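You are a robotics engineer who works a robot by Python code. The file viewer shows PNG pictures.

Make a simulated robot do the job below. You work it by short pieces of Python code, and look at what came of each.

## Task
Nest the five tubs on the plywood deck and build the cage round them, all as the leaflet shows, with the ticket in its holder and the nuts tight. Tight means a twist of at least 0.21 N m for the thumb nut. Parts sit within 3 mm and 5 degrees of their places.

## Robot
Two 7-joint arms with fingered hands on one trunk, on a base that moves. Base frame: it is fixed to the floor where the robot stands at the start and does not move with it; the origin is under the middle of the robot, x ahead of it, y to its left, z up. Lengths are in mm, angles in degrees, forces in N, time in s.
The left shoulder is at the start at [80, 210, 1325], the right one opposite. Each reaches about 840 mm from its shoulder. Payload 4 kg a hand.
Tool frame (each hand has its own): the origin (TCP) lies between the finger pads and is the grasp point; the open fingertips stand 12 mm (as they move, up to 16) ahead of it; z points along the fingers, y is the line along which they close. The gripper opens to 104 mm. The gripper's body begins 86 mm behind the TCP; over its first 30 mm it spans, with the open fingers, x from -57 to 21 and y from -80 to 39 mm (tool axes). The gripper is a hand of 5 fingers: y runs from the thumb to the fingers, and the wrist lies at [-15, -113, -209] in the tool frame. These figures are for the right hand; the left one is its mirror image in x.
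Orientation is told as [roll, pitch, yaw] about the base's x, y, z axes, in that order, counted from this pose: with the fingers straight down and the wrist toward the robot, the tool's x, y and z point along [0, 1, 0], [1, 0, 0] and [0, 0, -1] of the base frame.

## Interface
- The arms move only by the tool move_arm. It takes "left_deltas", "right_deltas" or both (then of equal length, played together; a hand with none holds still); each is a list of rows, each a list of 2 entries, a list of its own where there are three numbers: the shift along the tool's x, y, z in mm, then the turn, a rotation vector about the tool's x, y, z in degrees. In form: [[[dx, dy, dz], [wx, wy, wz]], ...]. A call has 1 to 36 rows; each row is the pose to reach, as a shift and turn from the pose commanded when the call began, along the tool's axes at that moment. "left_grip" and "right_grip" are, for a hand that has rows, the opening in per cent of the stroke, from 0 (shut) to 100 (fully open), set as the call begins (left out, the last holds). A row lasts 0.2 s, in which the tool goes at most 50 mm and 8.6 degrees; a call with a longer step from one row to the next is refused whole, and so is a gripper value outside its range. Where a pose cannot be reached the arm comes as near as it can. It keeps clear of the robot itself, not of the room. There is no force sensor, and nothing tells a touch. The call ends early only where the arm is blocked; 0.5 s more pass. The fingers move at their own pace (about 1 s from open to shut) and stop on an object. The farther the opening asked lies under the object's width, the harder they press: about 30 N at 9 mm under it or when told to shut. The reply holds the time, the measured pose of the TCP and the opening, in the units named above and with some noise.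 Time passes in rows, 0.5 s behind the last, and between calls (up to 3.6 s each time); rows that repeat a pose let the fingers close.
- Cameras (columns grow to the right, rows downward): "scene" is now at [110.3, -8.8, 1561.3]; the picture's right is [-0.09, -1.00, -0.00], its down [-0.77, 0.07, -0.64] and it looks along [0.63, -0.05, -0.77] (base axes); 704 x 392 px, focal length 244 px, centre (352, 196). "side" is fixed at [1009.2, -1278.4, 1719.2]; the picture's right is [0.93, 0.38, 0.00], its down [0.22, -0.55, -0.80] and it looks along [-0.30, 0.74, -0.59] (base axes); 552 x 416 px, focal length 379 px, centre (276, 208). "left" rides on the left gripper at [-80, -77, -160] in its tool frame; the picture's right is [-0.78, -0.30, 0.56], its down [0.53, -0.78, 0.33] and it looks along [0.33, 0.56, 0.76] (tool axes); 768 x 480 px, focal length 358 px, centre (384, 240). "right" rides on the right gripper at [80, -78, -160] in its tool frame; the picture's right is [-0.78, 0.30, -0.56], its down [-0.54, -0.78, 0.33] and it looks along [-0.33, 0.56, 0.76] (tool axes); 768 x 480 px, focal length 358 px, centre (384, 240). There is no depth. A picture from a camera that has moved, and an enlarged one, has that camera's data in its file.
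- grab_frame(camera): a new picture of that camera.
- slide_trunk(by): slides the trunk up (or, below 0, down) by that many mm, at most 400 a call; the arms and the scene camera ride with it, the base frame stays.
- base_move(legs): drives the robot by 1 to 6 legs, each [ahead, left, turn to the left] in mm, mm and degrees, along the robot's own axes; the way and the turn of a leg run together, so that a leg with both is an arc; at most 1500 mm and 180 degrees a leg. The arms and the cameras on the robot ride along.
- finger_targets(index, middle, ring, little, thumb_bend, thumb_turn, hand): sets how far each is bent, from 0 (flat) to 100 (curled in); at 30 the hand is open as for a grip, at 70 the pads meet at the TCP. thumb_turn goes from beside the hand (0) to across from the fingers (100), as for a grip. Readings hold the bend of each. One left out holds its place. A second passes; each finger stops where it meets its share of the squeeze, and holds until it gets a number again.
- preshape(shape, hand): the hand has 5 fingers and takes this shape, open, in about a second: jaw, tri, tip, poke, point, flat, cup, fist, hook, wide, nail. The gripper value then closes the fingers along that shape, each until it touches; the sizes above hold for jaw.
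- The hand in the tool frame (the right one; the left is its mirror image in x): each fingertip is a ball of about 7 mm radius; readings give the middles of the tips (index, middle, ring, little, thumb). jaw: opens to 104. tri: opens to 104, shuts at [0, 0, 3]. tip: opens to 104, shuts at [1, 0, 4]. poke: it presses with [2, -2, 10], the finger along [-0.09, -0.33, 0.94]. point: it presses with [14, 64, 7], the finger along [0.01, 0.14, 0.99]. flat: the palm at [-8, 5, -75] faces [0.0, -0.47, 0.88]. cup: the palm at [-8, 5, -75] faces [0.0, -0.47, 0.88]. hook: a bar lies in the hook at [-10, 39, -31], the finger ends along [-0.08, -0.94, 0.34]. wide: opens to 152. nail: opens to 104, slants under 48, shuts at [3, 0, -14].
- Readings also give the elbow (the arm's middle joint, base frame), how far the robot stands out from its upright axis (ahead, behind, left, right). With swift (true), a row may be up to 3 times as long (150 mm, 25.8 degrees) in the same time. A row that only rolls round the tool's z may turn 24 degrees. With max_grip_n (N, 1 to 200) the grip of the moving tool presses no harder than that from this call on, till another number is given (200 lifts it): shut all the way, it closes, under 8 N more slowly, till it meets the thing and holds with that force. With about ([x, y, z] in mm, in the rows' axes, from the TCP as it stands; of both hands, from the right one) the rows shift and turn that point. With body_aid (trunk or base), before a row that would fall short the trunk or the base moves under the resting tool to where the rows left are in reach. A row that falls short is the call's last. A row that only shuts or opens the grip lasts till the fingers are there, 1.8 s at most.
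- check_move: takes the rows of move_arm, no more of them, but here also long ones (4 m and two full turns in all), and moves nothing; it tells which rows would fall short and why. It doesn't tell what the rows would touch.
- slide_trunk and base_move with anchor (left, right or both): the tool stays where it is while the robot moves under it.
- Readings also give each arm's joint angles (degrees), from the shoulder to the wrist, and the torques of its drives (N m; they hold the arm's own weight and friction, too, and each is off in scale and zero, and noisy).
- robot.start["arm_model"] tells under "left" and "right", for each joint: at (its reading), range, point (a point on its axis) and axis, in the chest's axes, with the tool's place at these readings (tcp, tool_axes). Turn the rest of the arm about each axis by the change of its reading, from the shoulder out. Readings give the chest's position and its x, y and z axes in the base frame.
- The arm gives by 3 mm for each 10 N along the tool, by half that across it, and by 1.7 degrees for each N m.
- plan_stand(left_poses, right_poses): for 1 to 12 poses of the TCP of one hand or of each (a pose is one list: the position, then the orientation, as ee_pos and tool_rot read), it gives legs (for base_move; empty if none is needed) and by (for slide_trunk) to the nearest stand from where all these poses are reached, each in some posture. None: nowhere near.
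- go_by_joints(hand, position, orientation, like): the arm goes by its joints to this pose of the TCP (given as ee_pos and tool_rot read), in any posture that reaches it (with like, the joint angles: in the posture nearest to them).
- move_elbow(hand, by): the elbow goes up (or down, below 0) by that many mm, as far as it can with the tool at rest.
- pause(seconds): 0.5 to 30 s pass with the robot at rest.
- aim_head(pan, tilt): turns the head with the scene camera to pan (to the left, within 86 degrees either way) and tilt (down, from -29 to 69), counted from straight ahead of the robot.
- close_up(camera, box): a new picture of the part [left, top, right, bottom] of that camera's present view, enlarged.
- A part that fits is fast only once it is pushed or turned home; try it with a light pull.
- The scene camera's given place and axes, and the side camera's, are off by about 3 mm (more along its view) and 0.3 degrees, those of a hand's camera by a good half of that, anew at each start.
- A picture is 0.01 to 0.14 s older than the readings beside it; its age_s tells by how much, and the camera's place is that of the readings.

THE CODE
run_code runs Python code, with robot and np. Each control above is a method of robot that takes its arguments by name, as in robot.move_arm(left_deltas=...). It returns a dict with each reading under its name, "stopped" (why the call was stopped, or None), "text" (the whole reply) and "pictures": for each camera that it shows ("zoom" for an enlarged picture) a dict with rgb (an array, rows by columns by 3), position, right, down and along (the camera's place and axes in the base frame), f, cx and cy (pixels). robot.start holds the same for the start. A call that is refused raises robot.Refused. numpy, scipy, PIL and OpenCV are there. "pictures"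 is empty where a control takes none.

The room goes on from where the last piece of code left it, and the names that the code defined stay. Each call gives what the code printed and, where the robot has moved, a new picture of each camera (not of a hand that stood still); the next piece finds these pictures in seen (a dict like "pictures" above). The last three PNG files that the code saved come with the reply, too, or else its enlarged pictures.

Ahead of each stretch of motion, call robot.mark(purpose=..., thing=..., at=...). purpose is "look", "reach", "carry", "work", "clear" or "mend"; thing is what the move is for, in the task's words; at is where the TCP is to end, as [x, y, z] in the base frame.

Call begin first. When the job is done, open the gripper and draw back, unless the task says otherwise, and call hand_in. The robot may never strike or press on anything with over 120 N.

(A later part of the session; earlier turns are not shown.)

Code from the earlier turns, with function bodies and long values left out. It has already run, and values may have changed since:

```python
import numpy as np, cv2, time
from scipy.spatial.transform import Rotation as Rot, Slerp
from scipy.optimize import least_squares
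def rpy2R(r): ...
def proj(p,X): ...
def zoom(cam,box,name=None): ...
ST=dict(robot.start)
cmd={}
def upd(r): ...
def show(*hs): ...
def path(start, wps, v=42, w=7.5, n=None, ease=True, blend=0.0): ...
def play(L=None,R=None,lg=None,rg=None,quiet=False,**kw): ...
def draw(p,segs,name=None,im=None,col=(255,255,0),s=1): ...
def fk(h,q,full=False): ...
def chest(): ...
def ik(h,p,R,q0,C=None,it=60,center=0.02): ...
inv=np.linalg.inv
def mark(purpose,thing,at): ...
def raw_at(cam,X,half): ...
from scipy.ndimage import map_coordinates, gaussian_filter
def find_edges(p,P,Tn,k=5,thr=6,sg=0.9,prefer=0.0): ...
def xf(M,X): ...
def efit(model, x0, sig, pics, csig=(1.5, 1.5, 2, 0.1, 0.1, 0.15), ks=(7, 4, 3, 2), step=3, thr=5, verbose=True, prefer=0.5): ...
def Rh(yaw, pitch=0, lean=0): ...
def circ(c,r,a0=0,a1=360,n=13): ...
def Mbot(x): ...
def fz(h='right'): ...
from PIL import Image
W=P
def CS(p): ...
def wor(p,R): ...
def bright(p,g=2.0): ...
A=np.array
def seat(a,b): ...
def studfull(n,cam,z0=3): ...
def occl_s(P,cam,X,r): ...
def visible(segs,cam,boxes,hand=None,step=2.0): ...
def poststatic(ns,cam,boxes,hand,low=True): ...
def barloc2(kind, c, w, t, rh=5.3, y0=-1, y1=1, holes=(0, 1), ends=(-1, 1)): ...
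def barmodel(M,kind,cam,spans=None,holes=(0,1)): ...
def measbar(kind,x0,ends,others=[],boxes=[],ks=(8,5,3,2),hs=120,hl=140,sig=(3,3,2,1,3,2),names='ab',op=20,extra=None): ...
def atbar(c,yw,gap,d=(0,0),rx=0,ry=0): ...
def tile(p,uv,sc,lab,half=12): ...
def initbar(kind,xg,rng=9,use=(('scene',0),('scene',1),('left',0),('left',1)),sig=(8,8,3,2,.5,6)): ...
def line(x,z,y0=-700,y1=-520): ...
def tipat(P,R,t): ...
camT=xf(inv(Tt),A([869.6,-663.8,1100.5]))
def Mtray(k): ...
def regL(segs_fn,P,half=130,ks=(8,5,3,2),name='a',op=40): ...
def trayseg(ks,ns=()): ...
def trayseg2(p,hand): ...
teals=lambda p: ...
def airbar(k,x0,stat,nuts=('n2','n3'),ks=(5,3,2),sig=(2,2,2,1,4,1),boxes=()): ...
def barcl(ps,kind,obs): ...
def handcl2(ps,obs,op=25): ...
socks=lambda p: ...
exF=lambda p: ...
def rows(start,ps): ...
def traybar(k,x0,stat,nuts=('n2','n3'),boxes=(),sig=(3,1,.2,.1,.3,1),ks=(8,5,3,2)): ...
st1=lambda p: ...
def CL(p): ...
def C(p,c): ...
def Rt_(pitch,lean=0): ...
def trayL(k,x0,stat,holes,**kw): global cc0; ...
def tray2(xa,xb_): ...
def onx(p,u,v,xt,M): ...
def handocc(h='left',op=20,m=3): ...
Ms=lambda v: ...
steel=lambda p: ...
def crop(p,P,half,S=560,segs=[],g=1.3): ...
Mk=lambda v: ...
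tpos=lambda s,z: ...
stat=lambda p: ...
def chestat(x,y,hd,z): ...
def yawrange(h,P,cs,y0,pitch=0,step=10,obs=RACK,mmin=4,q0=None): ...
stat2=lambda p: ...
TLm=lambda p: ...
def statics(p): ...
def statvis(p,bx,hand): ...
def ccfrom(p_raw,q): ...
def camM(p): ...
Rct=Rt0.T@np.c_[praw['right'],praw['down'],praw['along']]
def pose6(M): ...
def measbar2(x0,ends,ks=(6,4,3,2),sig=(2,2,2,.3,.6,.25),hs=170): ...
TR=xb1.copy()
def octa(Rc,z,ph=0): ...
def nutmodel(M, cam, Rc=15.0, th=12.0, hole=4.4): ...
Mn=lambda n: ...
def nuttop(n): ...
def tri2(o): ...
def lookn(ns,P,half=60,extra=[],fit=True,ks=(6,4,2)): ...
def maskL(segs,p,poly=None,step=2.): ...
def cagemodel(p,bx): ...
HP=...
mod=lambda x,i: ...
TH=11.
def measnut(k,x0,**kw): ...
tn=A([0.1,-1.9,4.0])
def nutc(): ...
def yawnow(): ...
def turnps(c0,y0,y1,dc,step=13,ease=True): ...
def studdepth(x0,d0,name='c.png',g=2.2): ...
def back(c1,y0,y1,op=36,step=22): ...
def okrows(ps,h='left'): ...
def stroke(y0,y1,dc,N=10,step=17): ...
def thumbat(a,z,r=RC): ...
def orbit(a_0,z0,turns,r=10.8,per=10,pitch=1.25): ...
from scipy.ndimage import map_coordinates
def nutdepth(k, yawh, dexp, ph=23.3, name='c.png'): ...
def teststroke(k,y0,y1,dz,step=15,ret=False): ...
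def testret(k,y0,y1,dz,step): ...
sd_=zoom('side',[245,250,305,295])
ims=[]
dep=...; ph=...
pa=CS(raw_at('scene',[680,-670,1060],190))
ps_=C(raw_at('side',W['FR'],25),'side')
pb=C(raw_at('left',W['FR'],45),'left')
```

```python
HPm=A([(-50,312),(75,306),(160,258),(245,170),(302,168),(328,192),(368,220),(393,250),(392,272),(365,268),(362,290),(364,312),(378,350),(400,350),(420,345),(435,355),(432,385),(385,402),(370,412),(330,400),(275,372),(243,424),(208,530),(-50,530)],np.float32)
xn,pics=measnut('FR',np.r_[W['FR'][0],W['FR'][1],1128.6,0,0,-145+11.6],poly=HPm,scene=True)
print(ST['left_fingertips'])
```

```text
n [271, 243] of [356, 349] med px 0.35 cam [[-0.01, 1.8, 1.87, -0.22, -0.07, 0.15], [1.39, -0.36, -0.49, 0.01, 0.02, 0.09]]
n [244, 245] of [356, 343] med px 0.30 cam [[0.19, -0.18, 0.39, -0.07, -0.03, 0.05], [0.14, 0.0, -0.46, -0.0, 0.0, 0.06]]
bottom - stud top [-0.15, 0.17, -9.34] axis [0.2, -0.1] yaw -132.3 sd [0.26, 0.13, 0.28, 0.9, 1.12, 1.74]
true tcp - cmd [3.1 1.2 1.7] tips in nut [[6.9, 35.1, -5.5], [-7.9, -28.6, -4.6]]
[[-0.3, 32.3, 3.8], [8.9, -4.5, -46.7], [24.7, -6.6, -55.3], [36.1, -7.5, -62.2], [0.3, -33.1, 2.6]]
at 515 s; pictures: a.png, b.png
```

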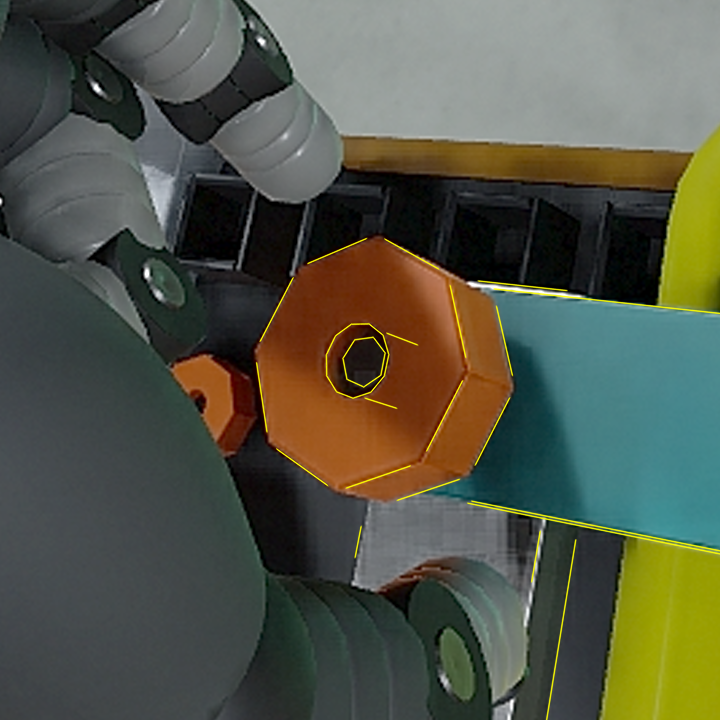

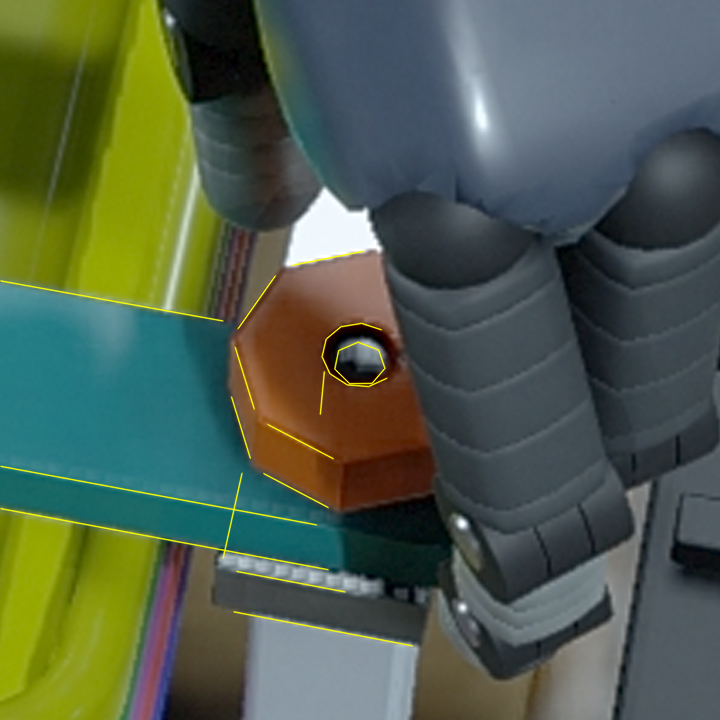

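```python
c1=nutc()+[-1.8,0.6,0.3];R1=Rh(-65,0)
ps=path(cmd['left'],[(c1-R1@tn,R1)],n=2,ease=False)
mark('work','thumb nut',c1+[0,0,4])
r=play(L=ps,lg=33,quiet=True)
tq0=A(ST['left_joint torques'])
r=stroke(-65,-90,[0,0,-0.1],N=10,step=7);print(fz('left'),(A(ST['left_joint torques'])-tq0).round(2))
d,ph,im=nutdepth('FR',-90,1.6,30);Image.fromarray(im).save('a.png')
```

```text
tq [-0.19, 13.06, 2.97, 0.35, 0.47, -0.63, -0.01] defl [0.3, 0.7, 0.1] [ 0.1  0.5 -0.5 -0.4 -0.1 -0.5  0. ]
  depth 1.60 phase 23.6 fit 0.24 pos [ 784.8 -757.6 1128.4] tips [0.1, 18.5, 4.5] [0.6, -19.3, 3.5] q7tq -0.01 t 518.1
at 518 s; pictures: scene, left, side, a.png
```

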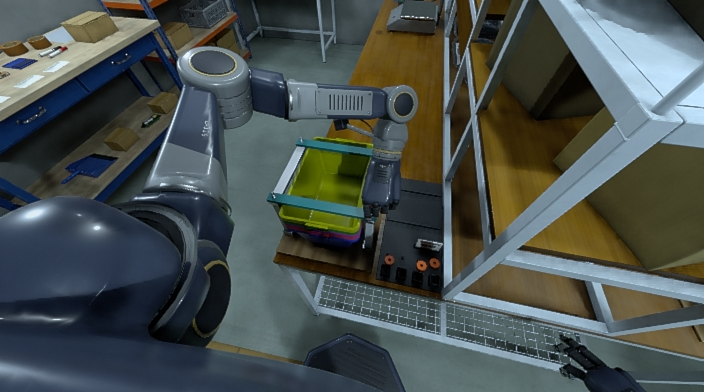

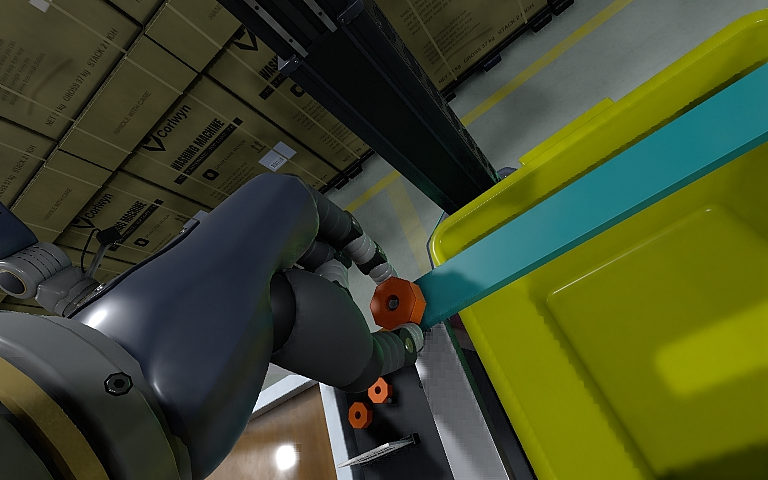

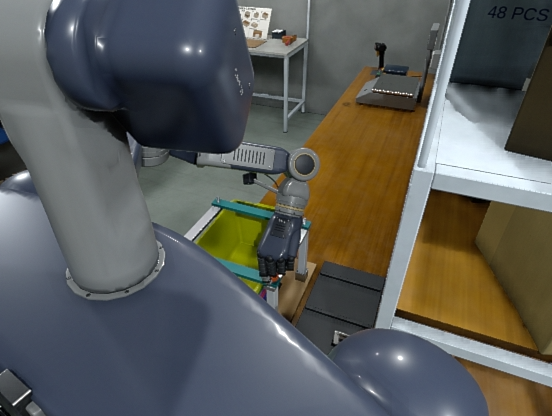

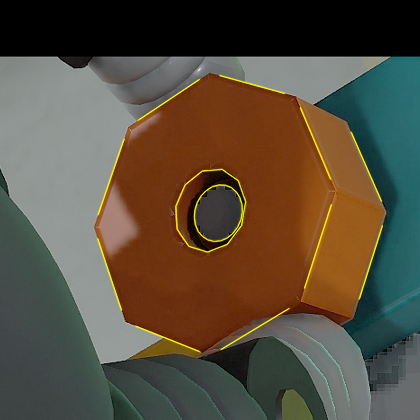

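```python
c0=nutc();ps=turnps(c0,-90,-160,[0.8,0.2,-0.25],step=16)
if okrows(ps):
    r=play(L=ps);d,ph,im1=nutdepth('FR',-160,1.36,23.6)
    dep=d
    c1=A([784.6,-757.4,1126.9+dep-4.5-2.0])
    print(okrows(turnps(nutc(),-160,20,c1-nutc(),step=20)))
    r=back(c1,-160,-25,op=38,step=22);show('left');print(ST['time'])
    q=A(ST['left_joint angles'])
    for y in range(-10,60,15):
        R_=Rh(y,0);q,ep,er,mg,pts=ik('left',c1-R_@tn,R_,q,chest(),it=14,center=.02);print(y,q.round(),pts[3].round())
    xn,pics=measnut('FR',np.r_[W['FR'][0],W['FR'][1],1126.9+dep,0,0,-160+ph],poly=HPm,scene=True)
```

```text
left pos [785.2, -759.5, 1125.5] rot [0.2, -0.1, -159.8] w 23.4 | cmd [ 783.5 -757.8 1125. ] [   0.    0. -160.] q [8.7, 96.9, -107.6, 82.4, 106.4, -109.3, -168.6] elbow [591.6, -769.8, 1425.1]
  depth 1.40 phase 24.0 fit 0.45 pos [ 785.8 -756.4 1127. ] tips [0.1, 18.5, 4.5] [-1.6, -19.4, 2.6] q7tq 0.06 t 519.7
True
left pos [787.0, -758.7, 1126.6] rot [-0.1, -0.3, -25.0] w 40.1 | cmd [ 786.3 -758.3 1125.8] [  0.   0. -25.] q [45.5, 97.1, -106.3, 96.7, 132.6, -55.6, -72.7] elbow [416.4, -838.0, 1426.0]
522.8
-10 [  50.   97. -106.  103.  124.  -46.  -55.] [ 417. -842. 1427.]
5 [  52.  100. -108.  109.  114.  -35.  -33.] [ 410. -852. 1444.]
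20 [  50.  108. -115.  115.   98.  -23.   -1.] [ 426. -853. 1488.]
35 [  49.  108. -114.  121.   66.  -28.   43.] [ 428. -850. 1487.]
50 [  49.   98. -108.  124.   52.  -48.   63.] [ 418. -842. 1435.]
n [202, 245] of [346, 420] med px 0.19 cam [[0.11, 0.8, -0.99, 0.05, 0.09, 0.06], [-0.35, -0.31, -0.55, 0.01, -0.0, 0.2]]
n [201, 273] of [345, 412] med px 0.15 cam [[0.1, 0.05, 0.05, 0.0, 0.01, 0.05], [-0.28, -0.09, -0.66, 0.0, -0.0, 0.08]]
bottom - stud top [-2.87, -1.5, -6.2] axis [-2.1, -0.9] yaw -137.0 sd [0.29, 0.25, 0.46, 1.48, 1.51, 2.21]
true tcp - cmd [-0.7  2.2  2.9] tips in nut [[-11.9, 25.1, -6.8], [9.3, -26.5, -5.4]]
at 523 s; pictures: scene, left, side, a.png, b.png
```

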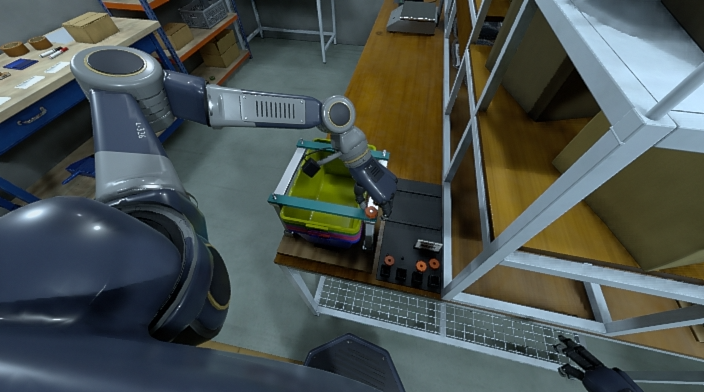

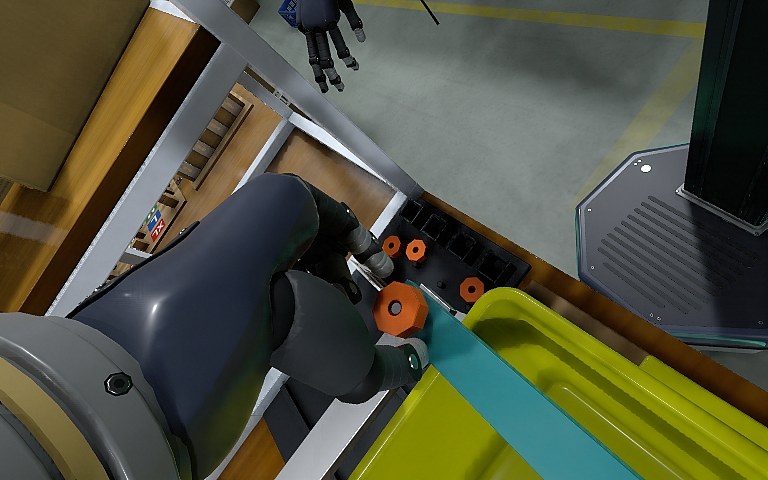

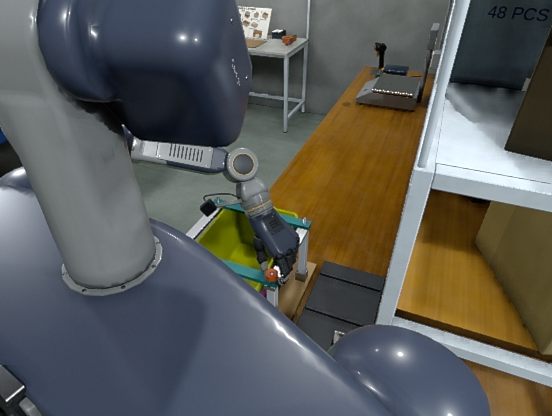

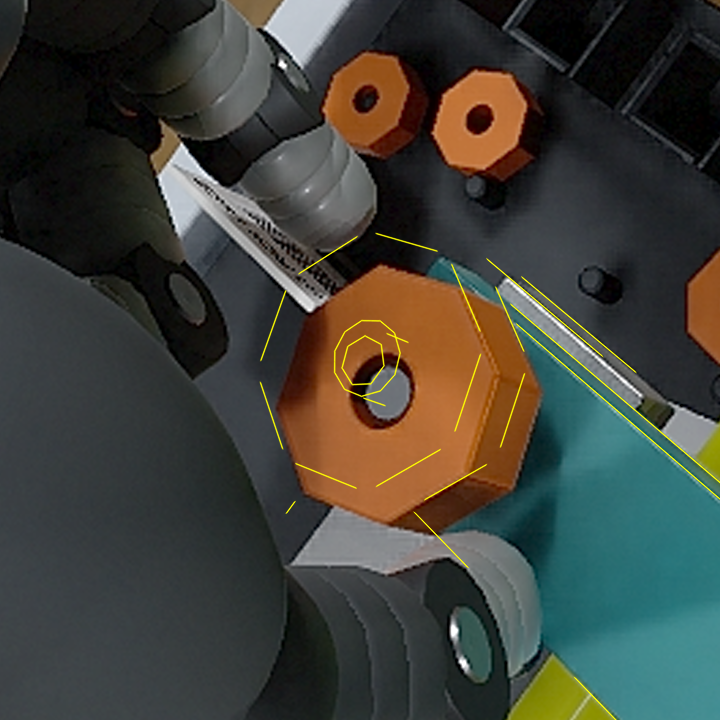

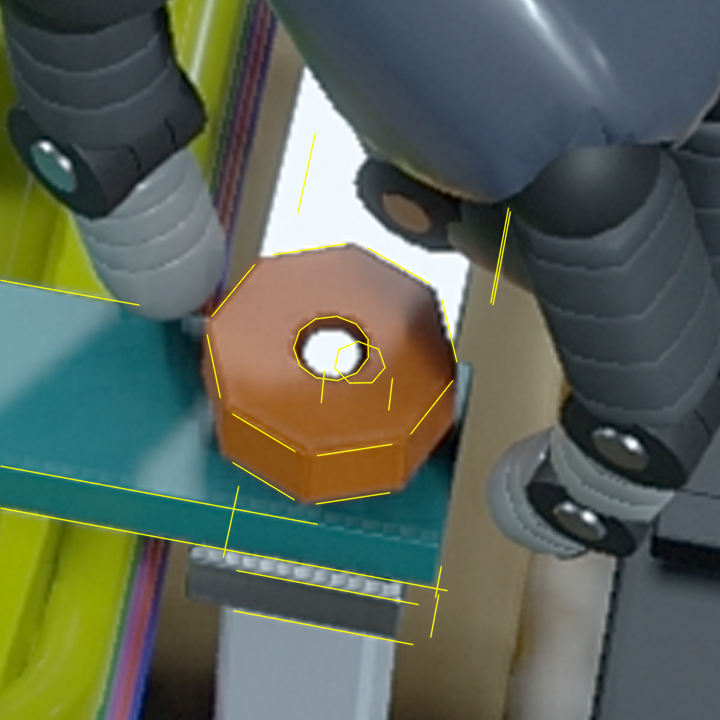

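```python
def nutfit(yawh,dexp,ph,poly):
    Mh=wor(*cmd['left']);P=xf(Mh,tn)+[0,0,4.];p=C(raw_at('left',P,24),'left')
    rgb=p['rgb'].astype(float);m=((rgb[...,0]>1.45*rgb[...,1])&(rgb[...,1]>1.05*rgb[...,2])&(rgb[...,0]>22)).astype('uint8')
    m=cv2.morphologyEx(m,cv2.MORPH_OPEN,np.ones((5,5),'uint8'));n_,lab,st_,cen=cv2.connectedComponentsWithStats(m);j=1+np.argmax(st_[1:,4]);ys,xs=np.nonzero(lab==j)
    best=None
    for dp in(0,-15,15):
        x0=np.r_[P,0,0,yawh+ph+dp];M=Mbot(x0);U=proj(p,xf(M,np.vstack([octa(15,0),octa(15,-TH)])))
        sh=A([(xs.min()+xs.max())/2-(U[:,0].min()+U[:,0].max())/2,ys.min()-U[:,1].min()]);dd=(P-p['position'])@p['along']/p['f']
        if np.linalg.norm(sh)*dd>9: sh*=0
        x0[:3]+=dd*(sh[0]*A(p['right'])+sh[1]*A(p['down']));M=Mbot(x0)
        loc=[xf(inv(M),S) for S in maskL(nutmodel(M,p,th=TH)[:-1 if dexp<.8 else None],p,poly,step=.7)]
        x,pp,sd=efit(lambda x,i:[xf(Mbot(x),S) for S in loc],x0,[2,2,2,1,1,8],[p],csig=(.01,)*6,ks=(12,8,4,2),step=.7,verbose=False)
        Pp=np.vstack([np.linspace(*xf(Mbot(x),S[[0,-1]]),8) for S in loc if len(S)==2]);Tn=np.vstack([np.tile(Mbot(x)[:3,:3]@(S[-1]-S[0])/np.linalg.norm(S[-1]-S[0]),(8,1)) for S in loc if len(S)==2])
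        e,nr,ok=find_edges(pp[0],Pp,Tn,k=3,thr=5);sc=np.mean(np.where(ok,np.minimum(abs(((proj(p,Pp)-e)*nr).sum(1)),2),2))
        if best is None or sc<best[0]: best=(sc,x,loc)
        if sc<.4: break
    sc,x,loc=best;M=Mbot(x);g=gaussian_filter(255*(p['rgb']/255.)**(1/2.),(1,1,0));ds=np.arange(dexp-1.2,dexp+1.2,.04);S_=[]
    for d in ds:
        a=[proj(p,xf(M,circ([0,0,-d],r_,0,360,48))) for r_ in(2.82,3.18)]
        v=[np.stack([map_coordinates(g[...,c],[u[:,1]-.5,u[:,0]-.5],order=1) for c in range(3)],1) for u in a]
        S_.append(np.mean(np.minimum(np.linalg.norm(v[0]-v[1],axis=1),50)))
    d=ds[int(np.argmax(S_))]
    im=crop(p,x[:3],23,S=300,g=1.7,segs=[xf(M,S) for S in loc]+[xf(M,circ([0,0,-d],3,0,360,24))])[1]
    Rt=np.c_[p['right'],p['down'],p['along']]@Rct.T@np.eye(3);Rt=rpy2R(ST['left_tool_rot'])
    it_=Rt.T@(x[:3]-p['position'])+camT
    return dict(d=d,ph=(x[5]-yawh)%45,sc=sc,t=it_,im=im,x=x)
def rep(tag,o): print(' %s d %.2f ph %.1f fit %.2f in-tool'%(tag,o['d'],o['ph'],o['sc']),o['t'].round(1).tolist(),ST['left_fingertips'][0],ST['left_fingertips'][4],'q7',ST['left_joint torques'][6],'defl',(A(ST['left_ee_pos'])-cmd['left'][0]).round(1).tolist(),ST['time'])
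c_keep=nutc()+cmd['left'][1]@A([0,.9,0]);tn=A([0.1,-1.0,4.0])
o=nutfit(-25,1.4,23,HPm);rep('open',o);Image.fromarray(o['im']).save('a.png');print(nutc())
```

```text
open d 0.96 ph 24.1 fit 0.40 in-tool [-0.6, -3.1, 0.9] [-0.5, 27.6, 3.1] [-0.8, -28.3, 2.9] q7 -0.02 defl [0.7, -0.4, 0.8] 522.8
[ 785.4 -757.8 1121.8]
at 523 s; pictures: a.png
```

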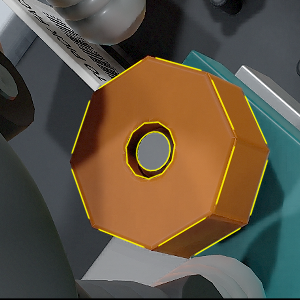

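```python
CN={'FR':A([785.5,-757.7])}
def cycle(k,y0,y1,o,N=10,first=False,ztool=-0.2,op=38,sstep=19,bstep=22):
    # from the open pose at y0: grip, turn to y1; returns the measure in the grip
    dz=-1.25*abs(y1-y0)/360;c0=nutc()
    mark('work','thumb nut',c0+[0,0,4])
    r=stroke(y0,y1,[CN[k][0]-c0[0],CN[k][1]-c0[1],dz],N=N,step=sstep)
    if r is None or r['stopped']: print('stroke failed');return None
    g=nutfit(y1,o['d']+dz,23.5,HP);rep('grip',g);return g
def goback(k,y0,y1,g,ztool=-0.2,op=38,bstep=22):
    # open and return; aim at the nut as it was held
    R_=cmd['left'][1];c1=nutc()+R_@A([g['t'][0]-tn[0],g['t'][1]-tn[1],0])*.6+[0,0,-(g['t'][2]-ztool)*.7]
    c1=nutc()+np.clip(c1-nutc(),-2.5,2.5)
    ps=[cmd['left']]+turnps(nutc(),y1,y0,c1-nutc(),step=bstep)
    if not okrows(ps): return None
    r=play(L=ps,lg=op,quiet=True)
    if r['stopped']: return None
    o=nutfit(y0,g['d'],g['ph'],HPm);rep('open',o);return o
ims=[];o['d']=1.2
for i in range(3):
    g=cycle('FR',-25,-160,o)
    if g is None: break
    ims.append(g['im'])
    if abs(g['ph']-o['ph'])>5 or abs(g['t'][0])>3: print('nut lags');break
    o=goback('FR',-25,-160,g)
    if o is None: break
    ims.append(o['im'])
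    if abs(o['t'][0])>2.6 or abs(o['t'][1]+1)>4: print('off centre');break
Image.fromarray(np.hstack(ims)).save('a.png')
```

```text
grip d 0.73 ph 25.8 fit 0.57 in-tool [-0.2, -0.4, 0.2] [0.3, 17.8, 4.9] [-0.9, -20.8, 2.9] q7 -0.07 defl [1.7, -1.2, 0.3] 526.0
 open d 0.57 ph 25.9 fit 0.42 in-tool [0.3, -1.2, 0.5] [-0.6, 27.2, 4.4] [0.5, -26.8, 2.0] q7 -0.08 defl [0.4, -0.3, 1.0] 529.1
 grip d 0.26 ph 28.7 fit 0.52 in-tool [-0.3, -0.5, 0.1] [-0.1, 16.9, 3.1] [-0.9, -20.3, 2.7] q7 -0.02 defl [-0.1, -0.9, -0.8] 531.9
 open d -0.02 ph 29.1 fit 0.43 in-tool [0.6, -1.3, 0.6] [-0.2, 27.0, 4.3] [-0.6, -28.3, 3.1] q7 -0.11 defl [1.2, -0.0, -0.5] 535.0
 grip d -0.21 ph 27.3 fit 0.47 in-tool [-0.1, -1.2, -0.4] [-1.4, 17.3, 3.8] [0.0, -21.3, 2.6] q7 0.02 defl [0.7, -0.8, -1.0] 538.3
 open d -0.25 ph 27.5 fit 0.46 in-tool [-0.2, -1.3, -0.1] [0.0, 27.3, 2.9] [-0.4, -27.3, 3.4] q7 -0.05 defl [0.5, -1.3, 0.2] 541.7
at 542 s; pictures: scene, side, a.png
```

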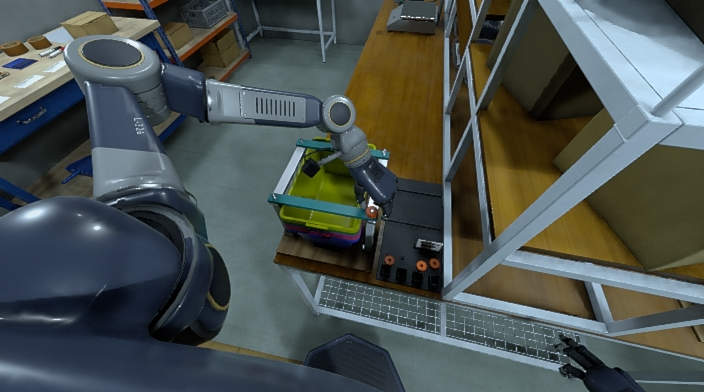

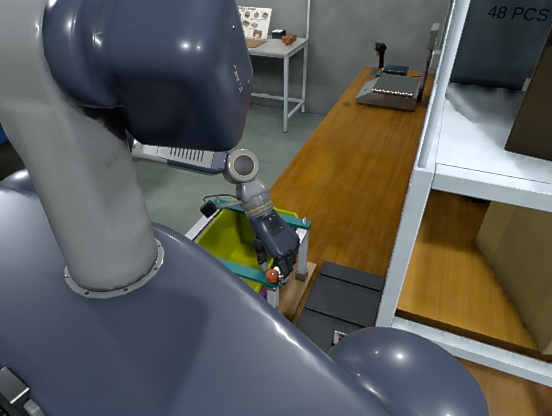

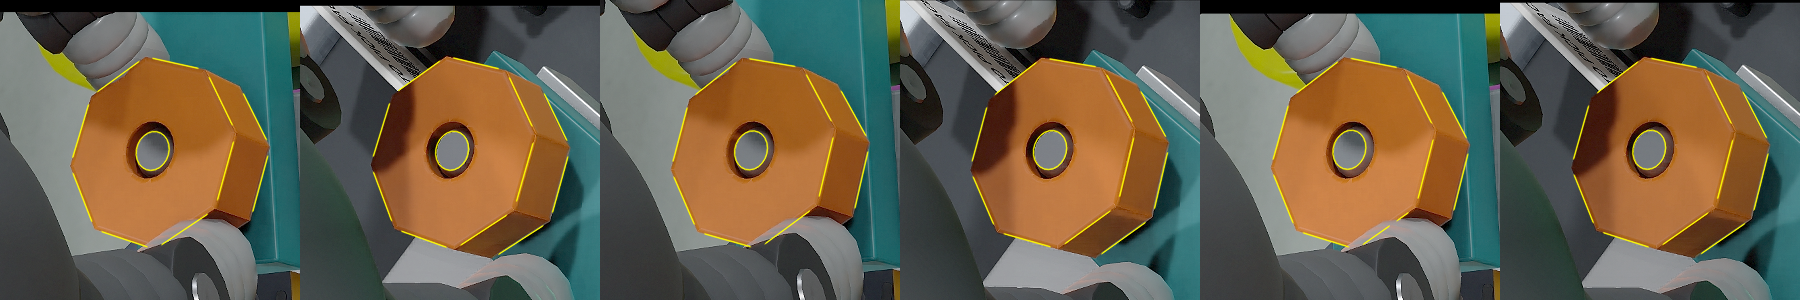

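```python
def run(k,y0,y1,o,n,**kw):
    ims=[];g=None
    for i in range(n):
        g=cycle(k,y0,y1,o,**kw)
        if g is None: break
        ims.append(g['im']);lag=(g['ph']-o['ph']+22.5)%45-22.5
        if abs(lag)>5 or abs(g['t'][0])>3 or (o['d']-g['d'])<1.25*abs(y1-y0)/360-.33: print('nut lags',round(lag,1));o=None;break
        zt=-0.2+max(0,(-g['d']-3.2))*.6
        o=goback(k,y0,y1,g,ztool=zt)
        if o is None: break
        o['d']=(o['d']+2*g['d'])/3
        if abs(o['t'][0])>2.6 or abs(o['t'][1]+1)>4: print('off centre');ims.append(o['im']);break
    if ims: Image.fromarray(np.hstack(ims[-5:])).save('a.png')
    return o,g
o,g=run('FR',-25,-160,o,5)
```

```text
grip d -0.59 ph 27.1 fit 0.56 in-tool [0.7, -0.6, -0.3] [0.0, 17.6, 4.2] [0.1, -19.8, 2.0] q7 -0.08 defl [-0.3, -1.1, 0.5] 545.2
 open d -0.63 ph 26.6 fit 0.47 in-tool [-0.5, -1.3, 0.5] [0.3, 27.2, 4.3] [1.0, -27.6, 3.1] q7 -0.03 defl [1.5, 0.5, 0.9] 548.5
 grip d -1.08 ph 27.4 fit 0.47 in-tool [0.1, -1.0, -0.1] [-0.4, 16.7, 4.0] [0.2, -20.2, 1.7] q7 -0.09 defl [0.7, 0.2, 0.5] 551.7
 open d -1.28 ph 27.5 fit 0.41 in-tool [-1.5, 0.0, -0.1] [0.3, 27.2, 4.8] [-0.5, -28.6, 3.0] q7 -0.07 defl [0.7, -0.9, 0.3] 554.8
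 grip d -1.37 ph 13.9 fit 0.62 in-tool [4.2, -0.5, -0.2] [0.0, 17.4, 4.1] [-2.0, -19.6, 3.3] q7 -0.17 defl [-0.9, 1.1, 0.7] 558.1
nut lags -13.6
at 558 s; pictures: scene, left, side, a.png
```

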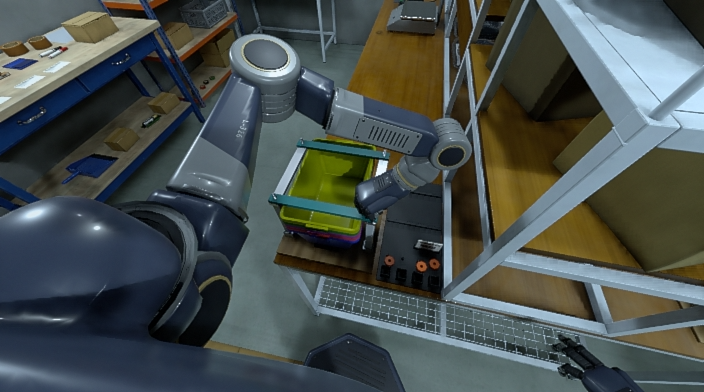

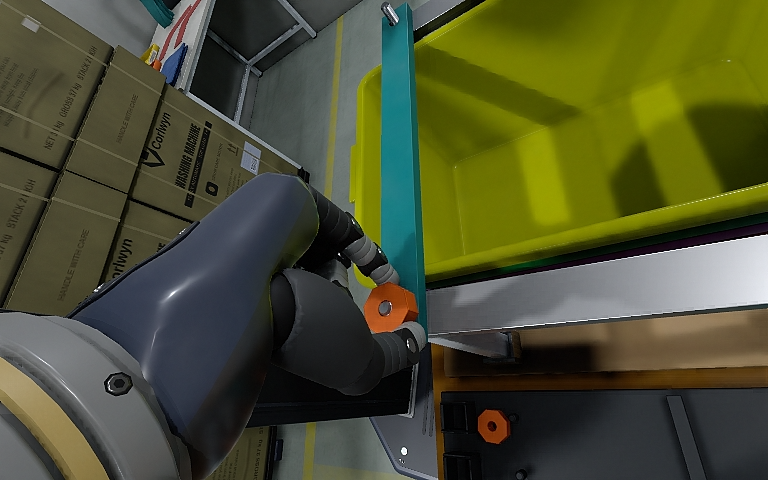

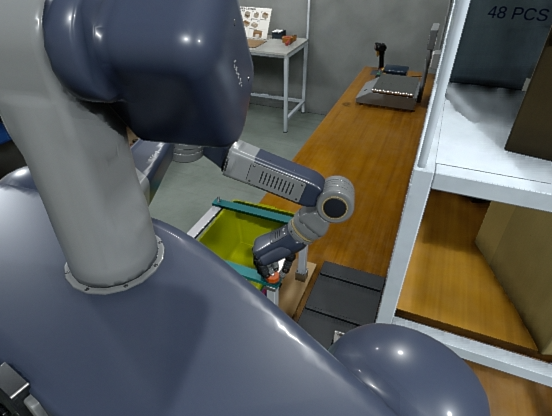

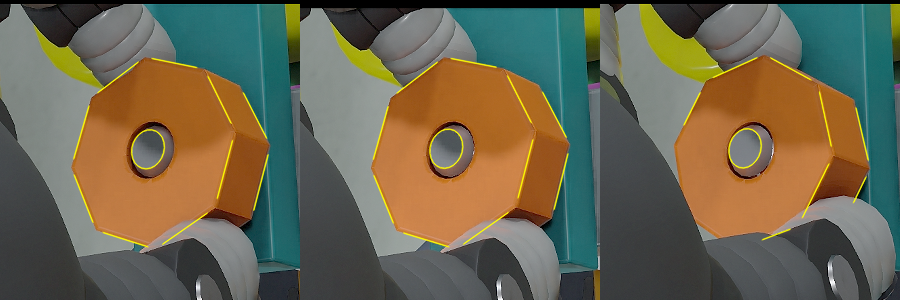

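```python
def snap(): return robot.grab_frame(camera='left')['pictures']['left']
def drot(p1,p2,mind=600):
    g1,g2=[cv2.cvtColor((255*(p['rgb']/255.)**(1/1.5)).astype('uint8'),cv2.COLOR_RGB2GRAY) for p in(p1,p2)]
    m=np.full(g1.shape,255,'uint8');cv2.fillPoly(m,[A([(0,290),(230,150),(330,150),(460,260),(460,400),(260,480),(0,480)],'int32')],0)
    f=cv2.goodFeaturesToTrack(g1,500,.01,8,mask=m);f2,st,er=cv2.calcOpticalFlowPyrLK(g1,g2,f,None,winSize=(17,17),maxLevel=2);k=st[:,0]>0
    a,b=f[k,0]+.5,f2[k,0]+.5;pc=C(p1,'left');Rc=np.c_[pc['right'],pc['down'],pc['along']];o=pc['position']
    d=np.c_[(a[:,0]-384)/358,(a[:,1]-240)/358,np.ones(len(a))]@Rc.T
    # rough depths: bench top where the ray meets it, else floor or a far wall; the loose cage is left out
    tb=(895-o[2])/np.minimum(d[:,2],-1e-3);Pb=o+d*tb[:,None];onb=(Pb[:,1]>-855)&(Pb[:,0]>490)&(Pb[:,0]<1600)&(Pb[:,1]<800)
    tf=np.minimum(-o[2]/np.minimum(d[:,2],-1e-3),2200/np.linalg.norm(d,axis=1));t=np.where(onb,tb,tf)
    use=np.ones(len(a),bool)
    for z in(1110,1050,990,930):
        Pc=o+d*((z-o[2])/np.minimum(d[:,2],-1e-3))[:,None];use&=~((Pc[:,0]>505)&(Pc[:,0]<815)&(Pc[:,1]>-825)&(Pc[:,1]<-480))
    X=(d*t[:,None])[use];b=b[use]
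    def res(v):
        Y=(X-v[3:])@Rot.from_rotvec(np.radians(v[:3])).as_matrix()@Rc;return np.r_[((np.c_[Y[:,0]/Y[:,2]*358+384,Y[:,1]/Y[:,2]*358+240]-b)/.15).ravel(),v[3:]/1.]
    f=least_squares(res,np.zeros(6),loss='cauchy');return f.x.round(2),int(use.sum())
def tq(n=3):
    o=[A(ST['left_joint torques'])]
    for i in range(n-1): upd(robot.pause(seconds=0.5));o.append(A(ST['left_joint torques']))
    return np.mean(o,0)
s1=snap();t1=A(ST['left_joint torques']);f1=ST['left_fingertips']
mark('clear','thumb nut',nutc()+[0,0,24])
r=play(L=[cmd['left']],lg=45,quiet=True);s2=snap();t2=A(ST['left_joint torques'])
print(drot(s1,s2),(t1-t2).round(2),f1[0],f1[4],ST['left_fingertips'][0],ST['left_fingertips'][4])
o=nutfit(-160,-1.37,14,HPm);rep('open',o);Image.fromarray(o['im']).save('a.png')
pa=CS(raw_at('scene',[680,-670,1060],190));draw(bright(pa,1.2),statics(pa)+barmodel(Mbot(TR),'t',pa),'c.png',s=1.8)
ps_=C(raw_at('side',W['FR'],25),'side');draw(bright(ps_,1.4),[],'b.png',s=1.5)
```

```text
(array([ 0.2, -0.4, -0.4,  0.9, -3.7,  0.5]), 215) [-0.9 -0.3  0.6  0.5  0.4  0.3 -0.2] [0.0, 17.4, 4.1] [-2.0, -19.6, 3.3] [0.0, 30.4, 4.1] [-1.0, -32.2, 2.9]
 open d -1.49 ph 14.9 fit 0.43 in-tool [1.1, -0.3, -0.5] [0.0, 30.4, 4.1] [-1.0, -32.2, 2.9] q7 -0.01 defl [-0.1, -1.5, -0.4] 559.6
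at 560 s; pictures: scene, left, side, a.png, c.png, b.png
```

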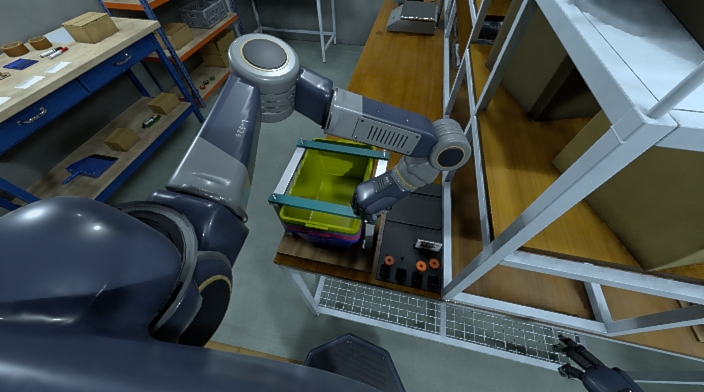

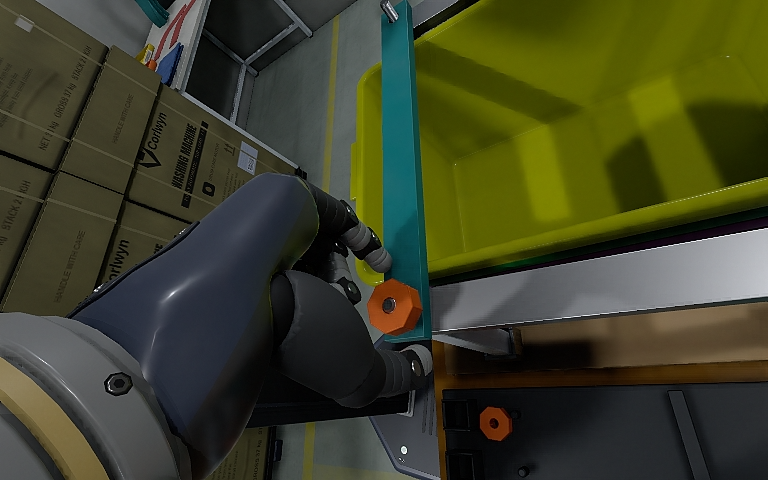

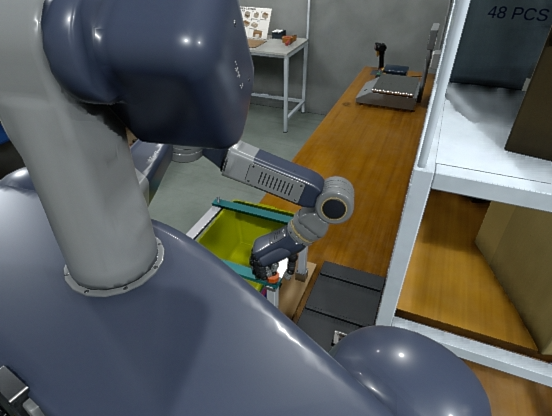

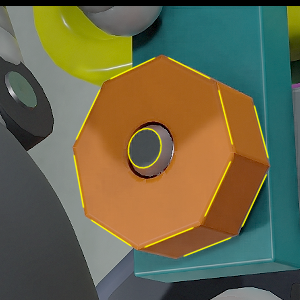

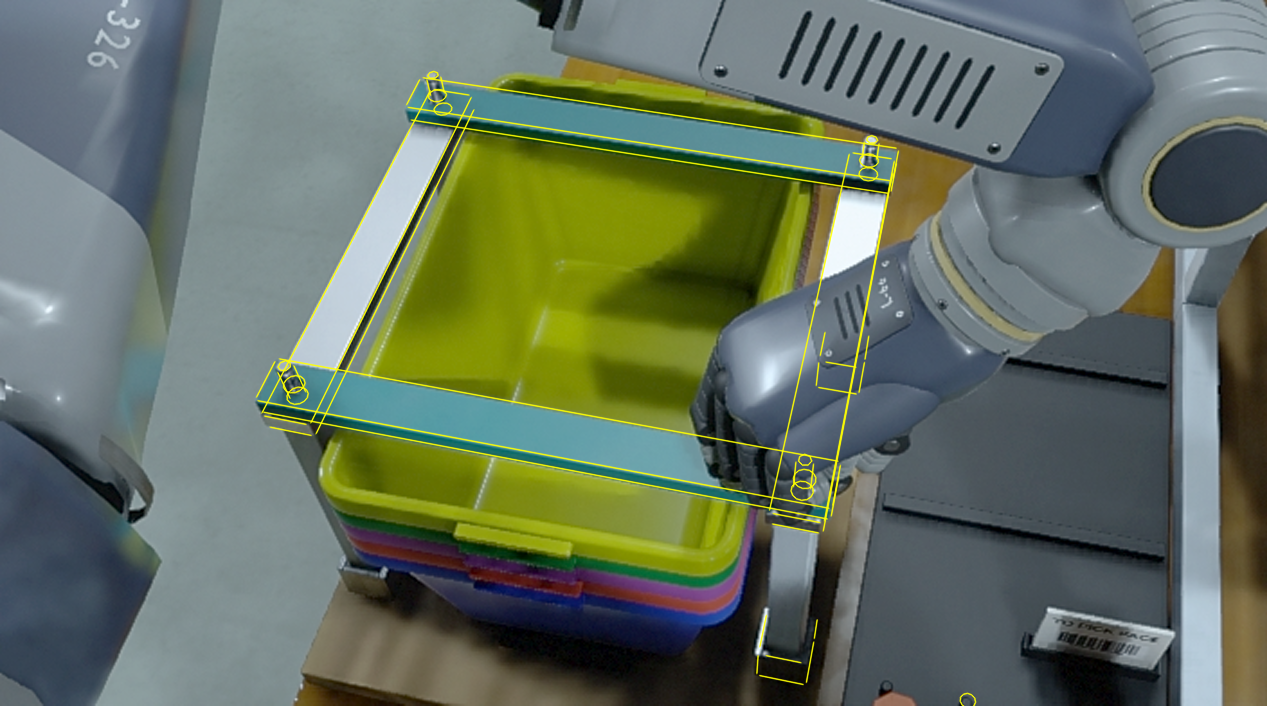

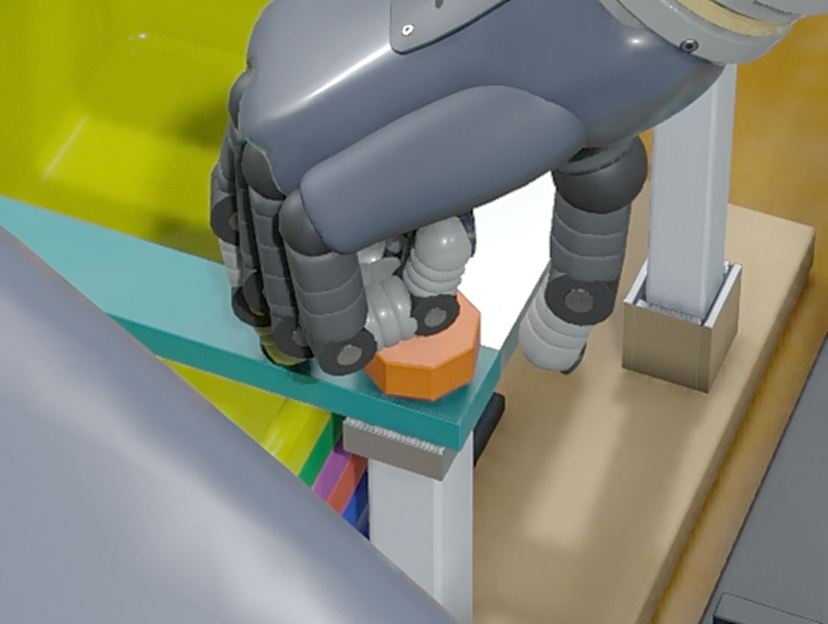

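```python
c0=nutc();cU=c0+[0,0,22]
ps=[(c0+[0,0,22*s]-Rh(-160+24*s,0)@tn,Rh(-160+24*s,0)) for s in(1/3,2/3,1)]+turnps(cU,-136,-101,[0,0,0],step=18,ease=False)
mark('reach','thumb nut',c0+[0,0,4])
r=play(L=ps,quiet=True)
r=upd(robot.preshape(shape='tri',hand='left'));print(ST['left_fingertips'],ST['left_bend'])
tn=A([1.8,0.3,4.0])
c1=A([*CN['FR'],c0[2]-0.2])
c0=nutc();ps=[(c0+(c1-c0)*s-Rh(-101+23.4*s,0)@tn,Rh(-101+23.4*s,0)) for s in(.3,.6,.85,1)]
r=play(L=ps,lg=42);print(ST['left_fingertips'],ST['left_bend'])
o=nutfit(-77.6,-1.45,22.5,HPm);rep('open',o);Image.fromarray(o['im']).save('a.png')
```

```text
[[-9.0, 55.0, 4.4], [9.6, 55.4, 4.5], [25.0, -7.2, -55.2], [37.4, -8.0, -61.7], [-0.8, -58.7, 1.7]] [32.0, 33.0, 95.0, 96.0, 35.0, 98.0]
left pos [784.1, -756.8, 1122.6] rot [-0.2, -0.3, -77.7] w 47.0 | cmd [ 783.7 -757.8 1122.4] [  0.    0.  -77.6] q [27.1, 93.4, -104.3, 77.5, 131.4, -89.9, -113.0] elbow [500.2, -787.9, 1405.1]
[[-8.2, 29.0, 4.1], [9.3, 30.1, 3.0], [25.2, -7.0, -56.1], [36.2, -7.5, -62.0], [0.3, -30.1, 2.7]] [53.0, 52.0, 96.0, 96.0, 51.0, 100.0]
 open d -1.21 ph 22.3 fit 0.10 in-tool [1.1, 1.8, -1.2] [-8.2, 29.0, 4.1] [0.3, -30.1, 2.7] q7 -0.05 defl [0.4, 1.0, 0.2] 563.8
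at 564 s; pictures: scene, left, side, a.png
```

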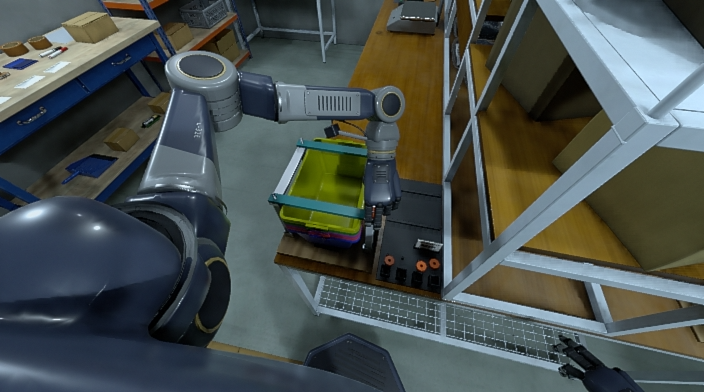

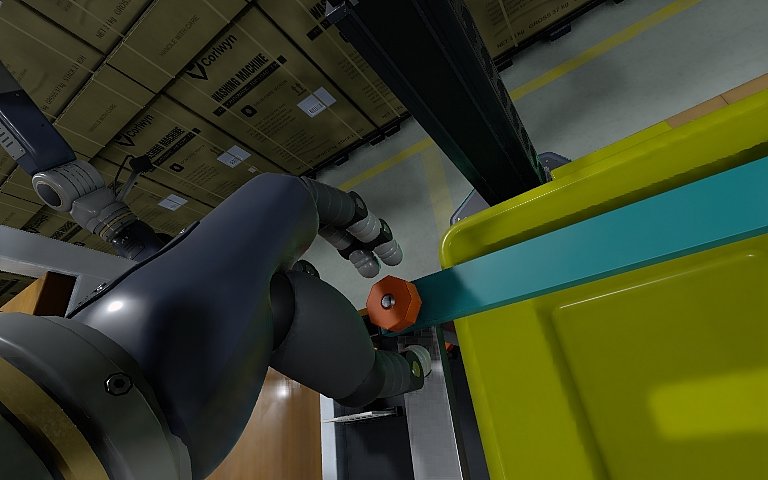

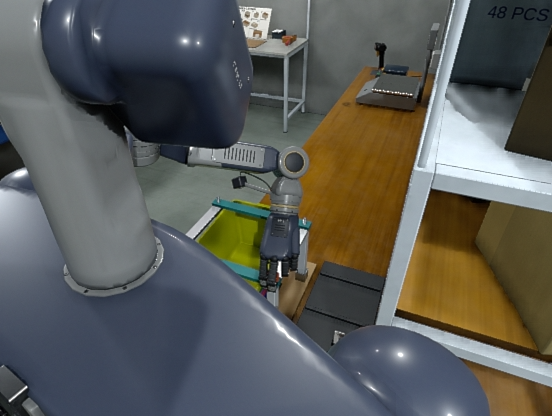

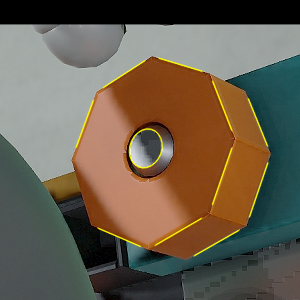

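```python
tn=A([0.8,1.0,4.0])
HP3=A([(-50,312),(75,306),(160,258),(245,170),(302,168),(328,192),(368,220),(400,255),(405,276),(380,283),(364,296),(364,312),(371,328),(392,333),(403,322),(420,321),(432,340),(430,352),(418,378),(383,384),(377,399),(330,392),(275,372),(243,424),(208,530),(-50,530)],np.float32)
tq0=A(ST['left_joint torques'])
mark('work','thumb nut',nutc()+[0,0,4])
r=stroke(-77.6,-95.6,[0,0,0],N=25,step=6)
print((A(ST['left_joint torques'])-tq0).round(2),ST['left_tool_rot'],ST['left_fingertips'],ST['left_bend'])
g=nutfit(-95.6,-1.45,30,HP3);rep('grip',g);print('nut angle',(g['x'][5])%45);Image.fromarray(g['im']).save('a.png')
```

```text
[ 1.3  0.8 -0.7 -0.1 -0.6 -0.8  0. ] [0.2, -0.4, -95.2] [[-9.8, 17.3, 3.9], [9.0, 17.1, 3.1], [24.6, -6.7, -65.4], [36.8, -5.1, -70.2], [-4.8, -16.8, 3.2]] [62.0, 62.0, 100.0, 100.0, 62.0, 99.0]
 grip d -1.57 ph 40.0 fit 0.62 in-tool [0.2, 1.5, -1.0] [-9.8, 17.3, 3.9] [-4.8, -16.8, 3.2] q7 -0.04 defl [1.3, -0.6, 0.2] 566.3
nut angle 34.43260202690891
at 566 s; pictures: scene, left, side, a.png
```

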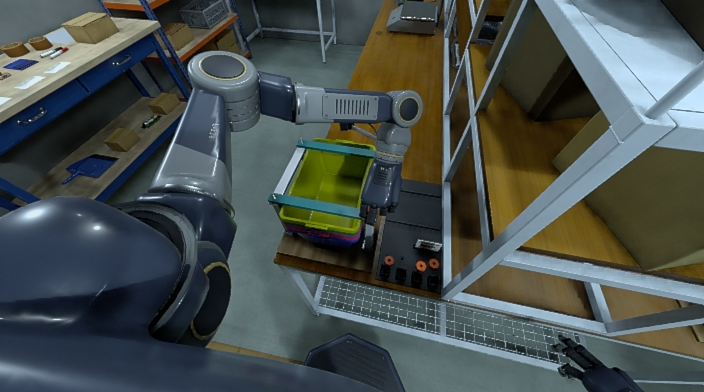

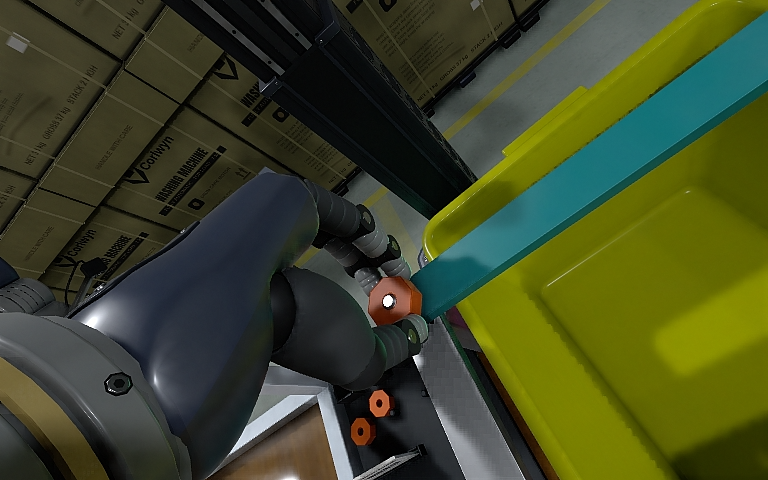

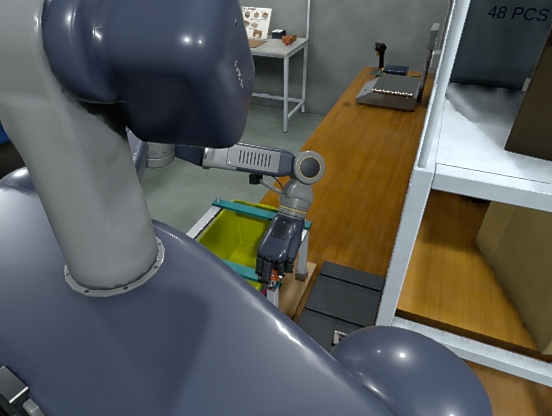

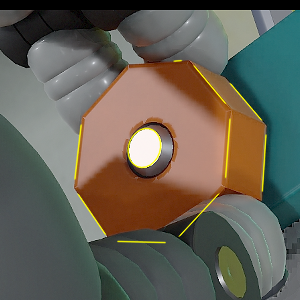

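```python
def wrench(dt,q=None,P=None):
    q=A(ST['left_joint angles']) if q is None else q;c,Rc=chest();Pt,Rt,pts,ax=fk('left',q,True);pts=pts@Rc.T+c;ax=ax@Rc.T;Pt=Rc@Pt+c;Rt=Rc@Rt
    P=Pt+Rt@tn if P is None else P
    J=np.c_[np.cross(ax,(P-pts)/1000.),ax]   # torque the drives give = J @ (force, moment put on the nut)
    sg=A([.35,.35,.3,.3,.12,.12,.05]);pr=A([30,30,30,.08,.08,2.])
    Am=np.vstack([J/sg[:,None],np.diag(1/pr)]);w=np.linalg.lstsq(Am,np.r_[dt/sg,np.zeros(6)],rcond=None)[0];sd=np.sqrt(np.diag(np.linalg.inv(Am.T@Am)))
    print('F',w[:3].round(1),'Mz %.3f +- %.3f'%(w[5],sd[5]),'res',((J@w-dt)/sg).round(1));return w
wrench(A([-0.9,-0.3,0.6,0.5,0.4,0.3,-0.16]),A([8.7,96.9,-107.6,82.4,106.4,-109.3,-168.6]))
wrench(A(ST['left_joint torques'])-tq0);print(ST['left_joint torques'],tq0)
```

```text
F [ 1.8 -1.6  0.2] Mz -0.099 +- 0.072 res [ 0.  -0.1  0.  -0.2  0.1 -0.  -0.1]
F [-3.7  1.1  1.2] Mz -0.146 +- 0.069 res [-0.6 -0.2  0.  -0.5 -0.1 -0.2  0.1]
[0.65, 13.76, 3.23, 0.35, -0.01, -1.17, -0.04] [-0.7 12.9  3.9  0.5  0.6 -0.4 -0.1]
at 566 s; pictures: none, as the robot has not moved
```

```python
def more(dy,dc=(0,0,0),step=6):
    y=yawnow();ps=turnps(nutc(),y,y+dy,dc,step=step);r=play(L=ps,quiet=True);return r
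r=more(-16)
t_=tq(2);print((t_-tq0).round(2),ST['left_tool_rot'],ST['left_fingertips'],ST['left_bend']);wrench(t_-tq0)
g=nutfit(yawnow(),-1.5,50,HP3);rep('grip',g);print('nut angle',(g['x'][5])%45)
pb=C(raw_at('left',W['FR'],35),'left');draw(bright(pb,1.4),nutmodel(Mbot(g['x']),pb,th=TH),'a.png',s=1.3)
```

```text
[ 0.6  1.3 -0.7 -0.2 -0.7 -1.  -0.1] [0.0, -0.4, -110.9] [[-8.1, 16.8, 3.3], [9.0, 17.1, 3.1], [25.0, -4.2, -66.3], [36.9, -4.7, -69.7], [-6.0, -16.7, 1.7]] [62.0, 63.0, 100.0, 100.0, 62.0, 99.0]
F [-3.6  1.7  2.1] Mz -0.407 +- 0.069 res [ 0.9 -0.3  0.6  0.3 -0.   0.1 -0.1]
 grip d -1.22 ph 6.1 fit 0.81 in-tool [1.3, 1.1, -1.2] [-8.1, 16.8, 3.3] [-6.0, -16.7, 1.7] q7 -0.18 defl [0.6, -0.7, 0.3] 567.9
nut angle 29.492510645389693
at 568 s; pictures: scene, left, side, a.png
```

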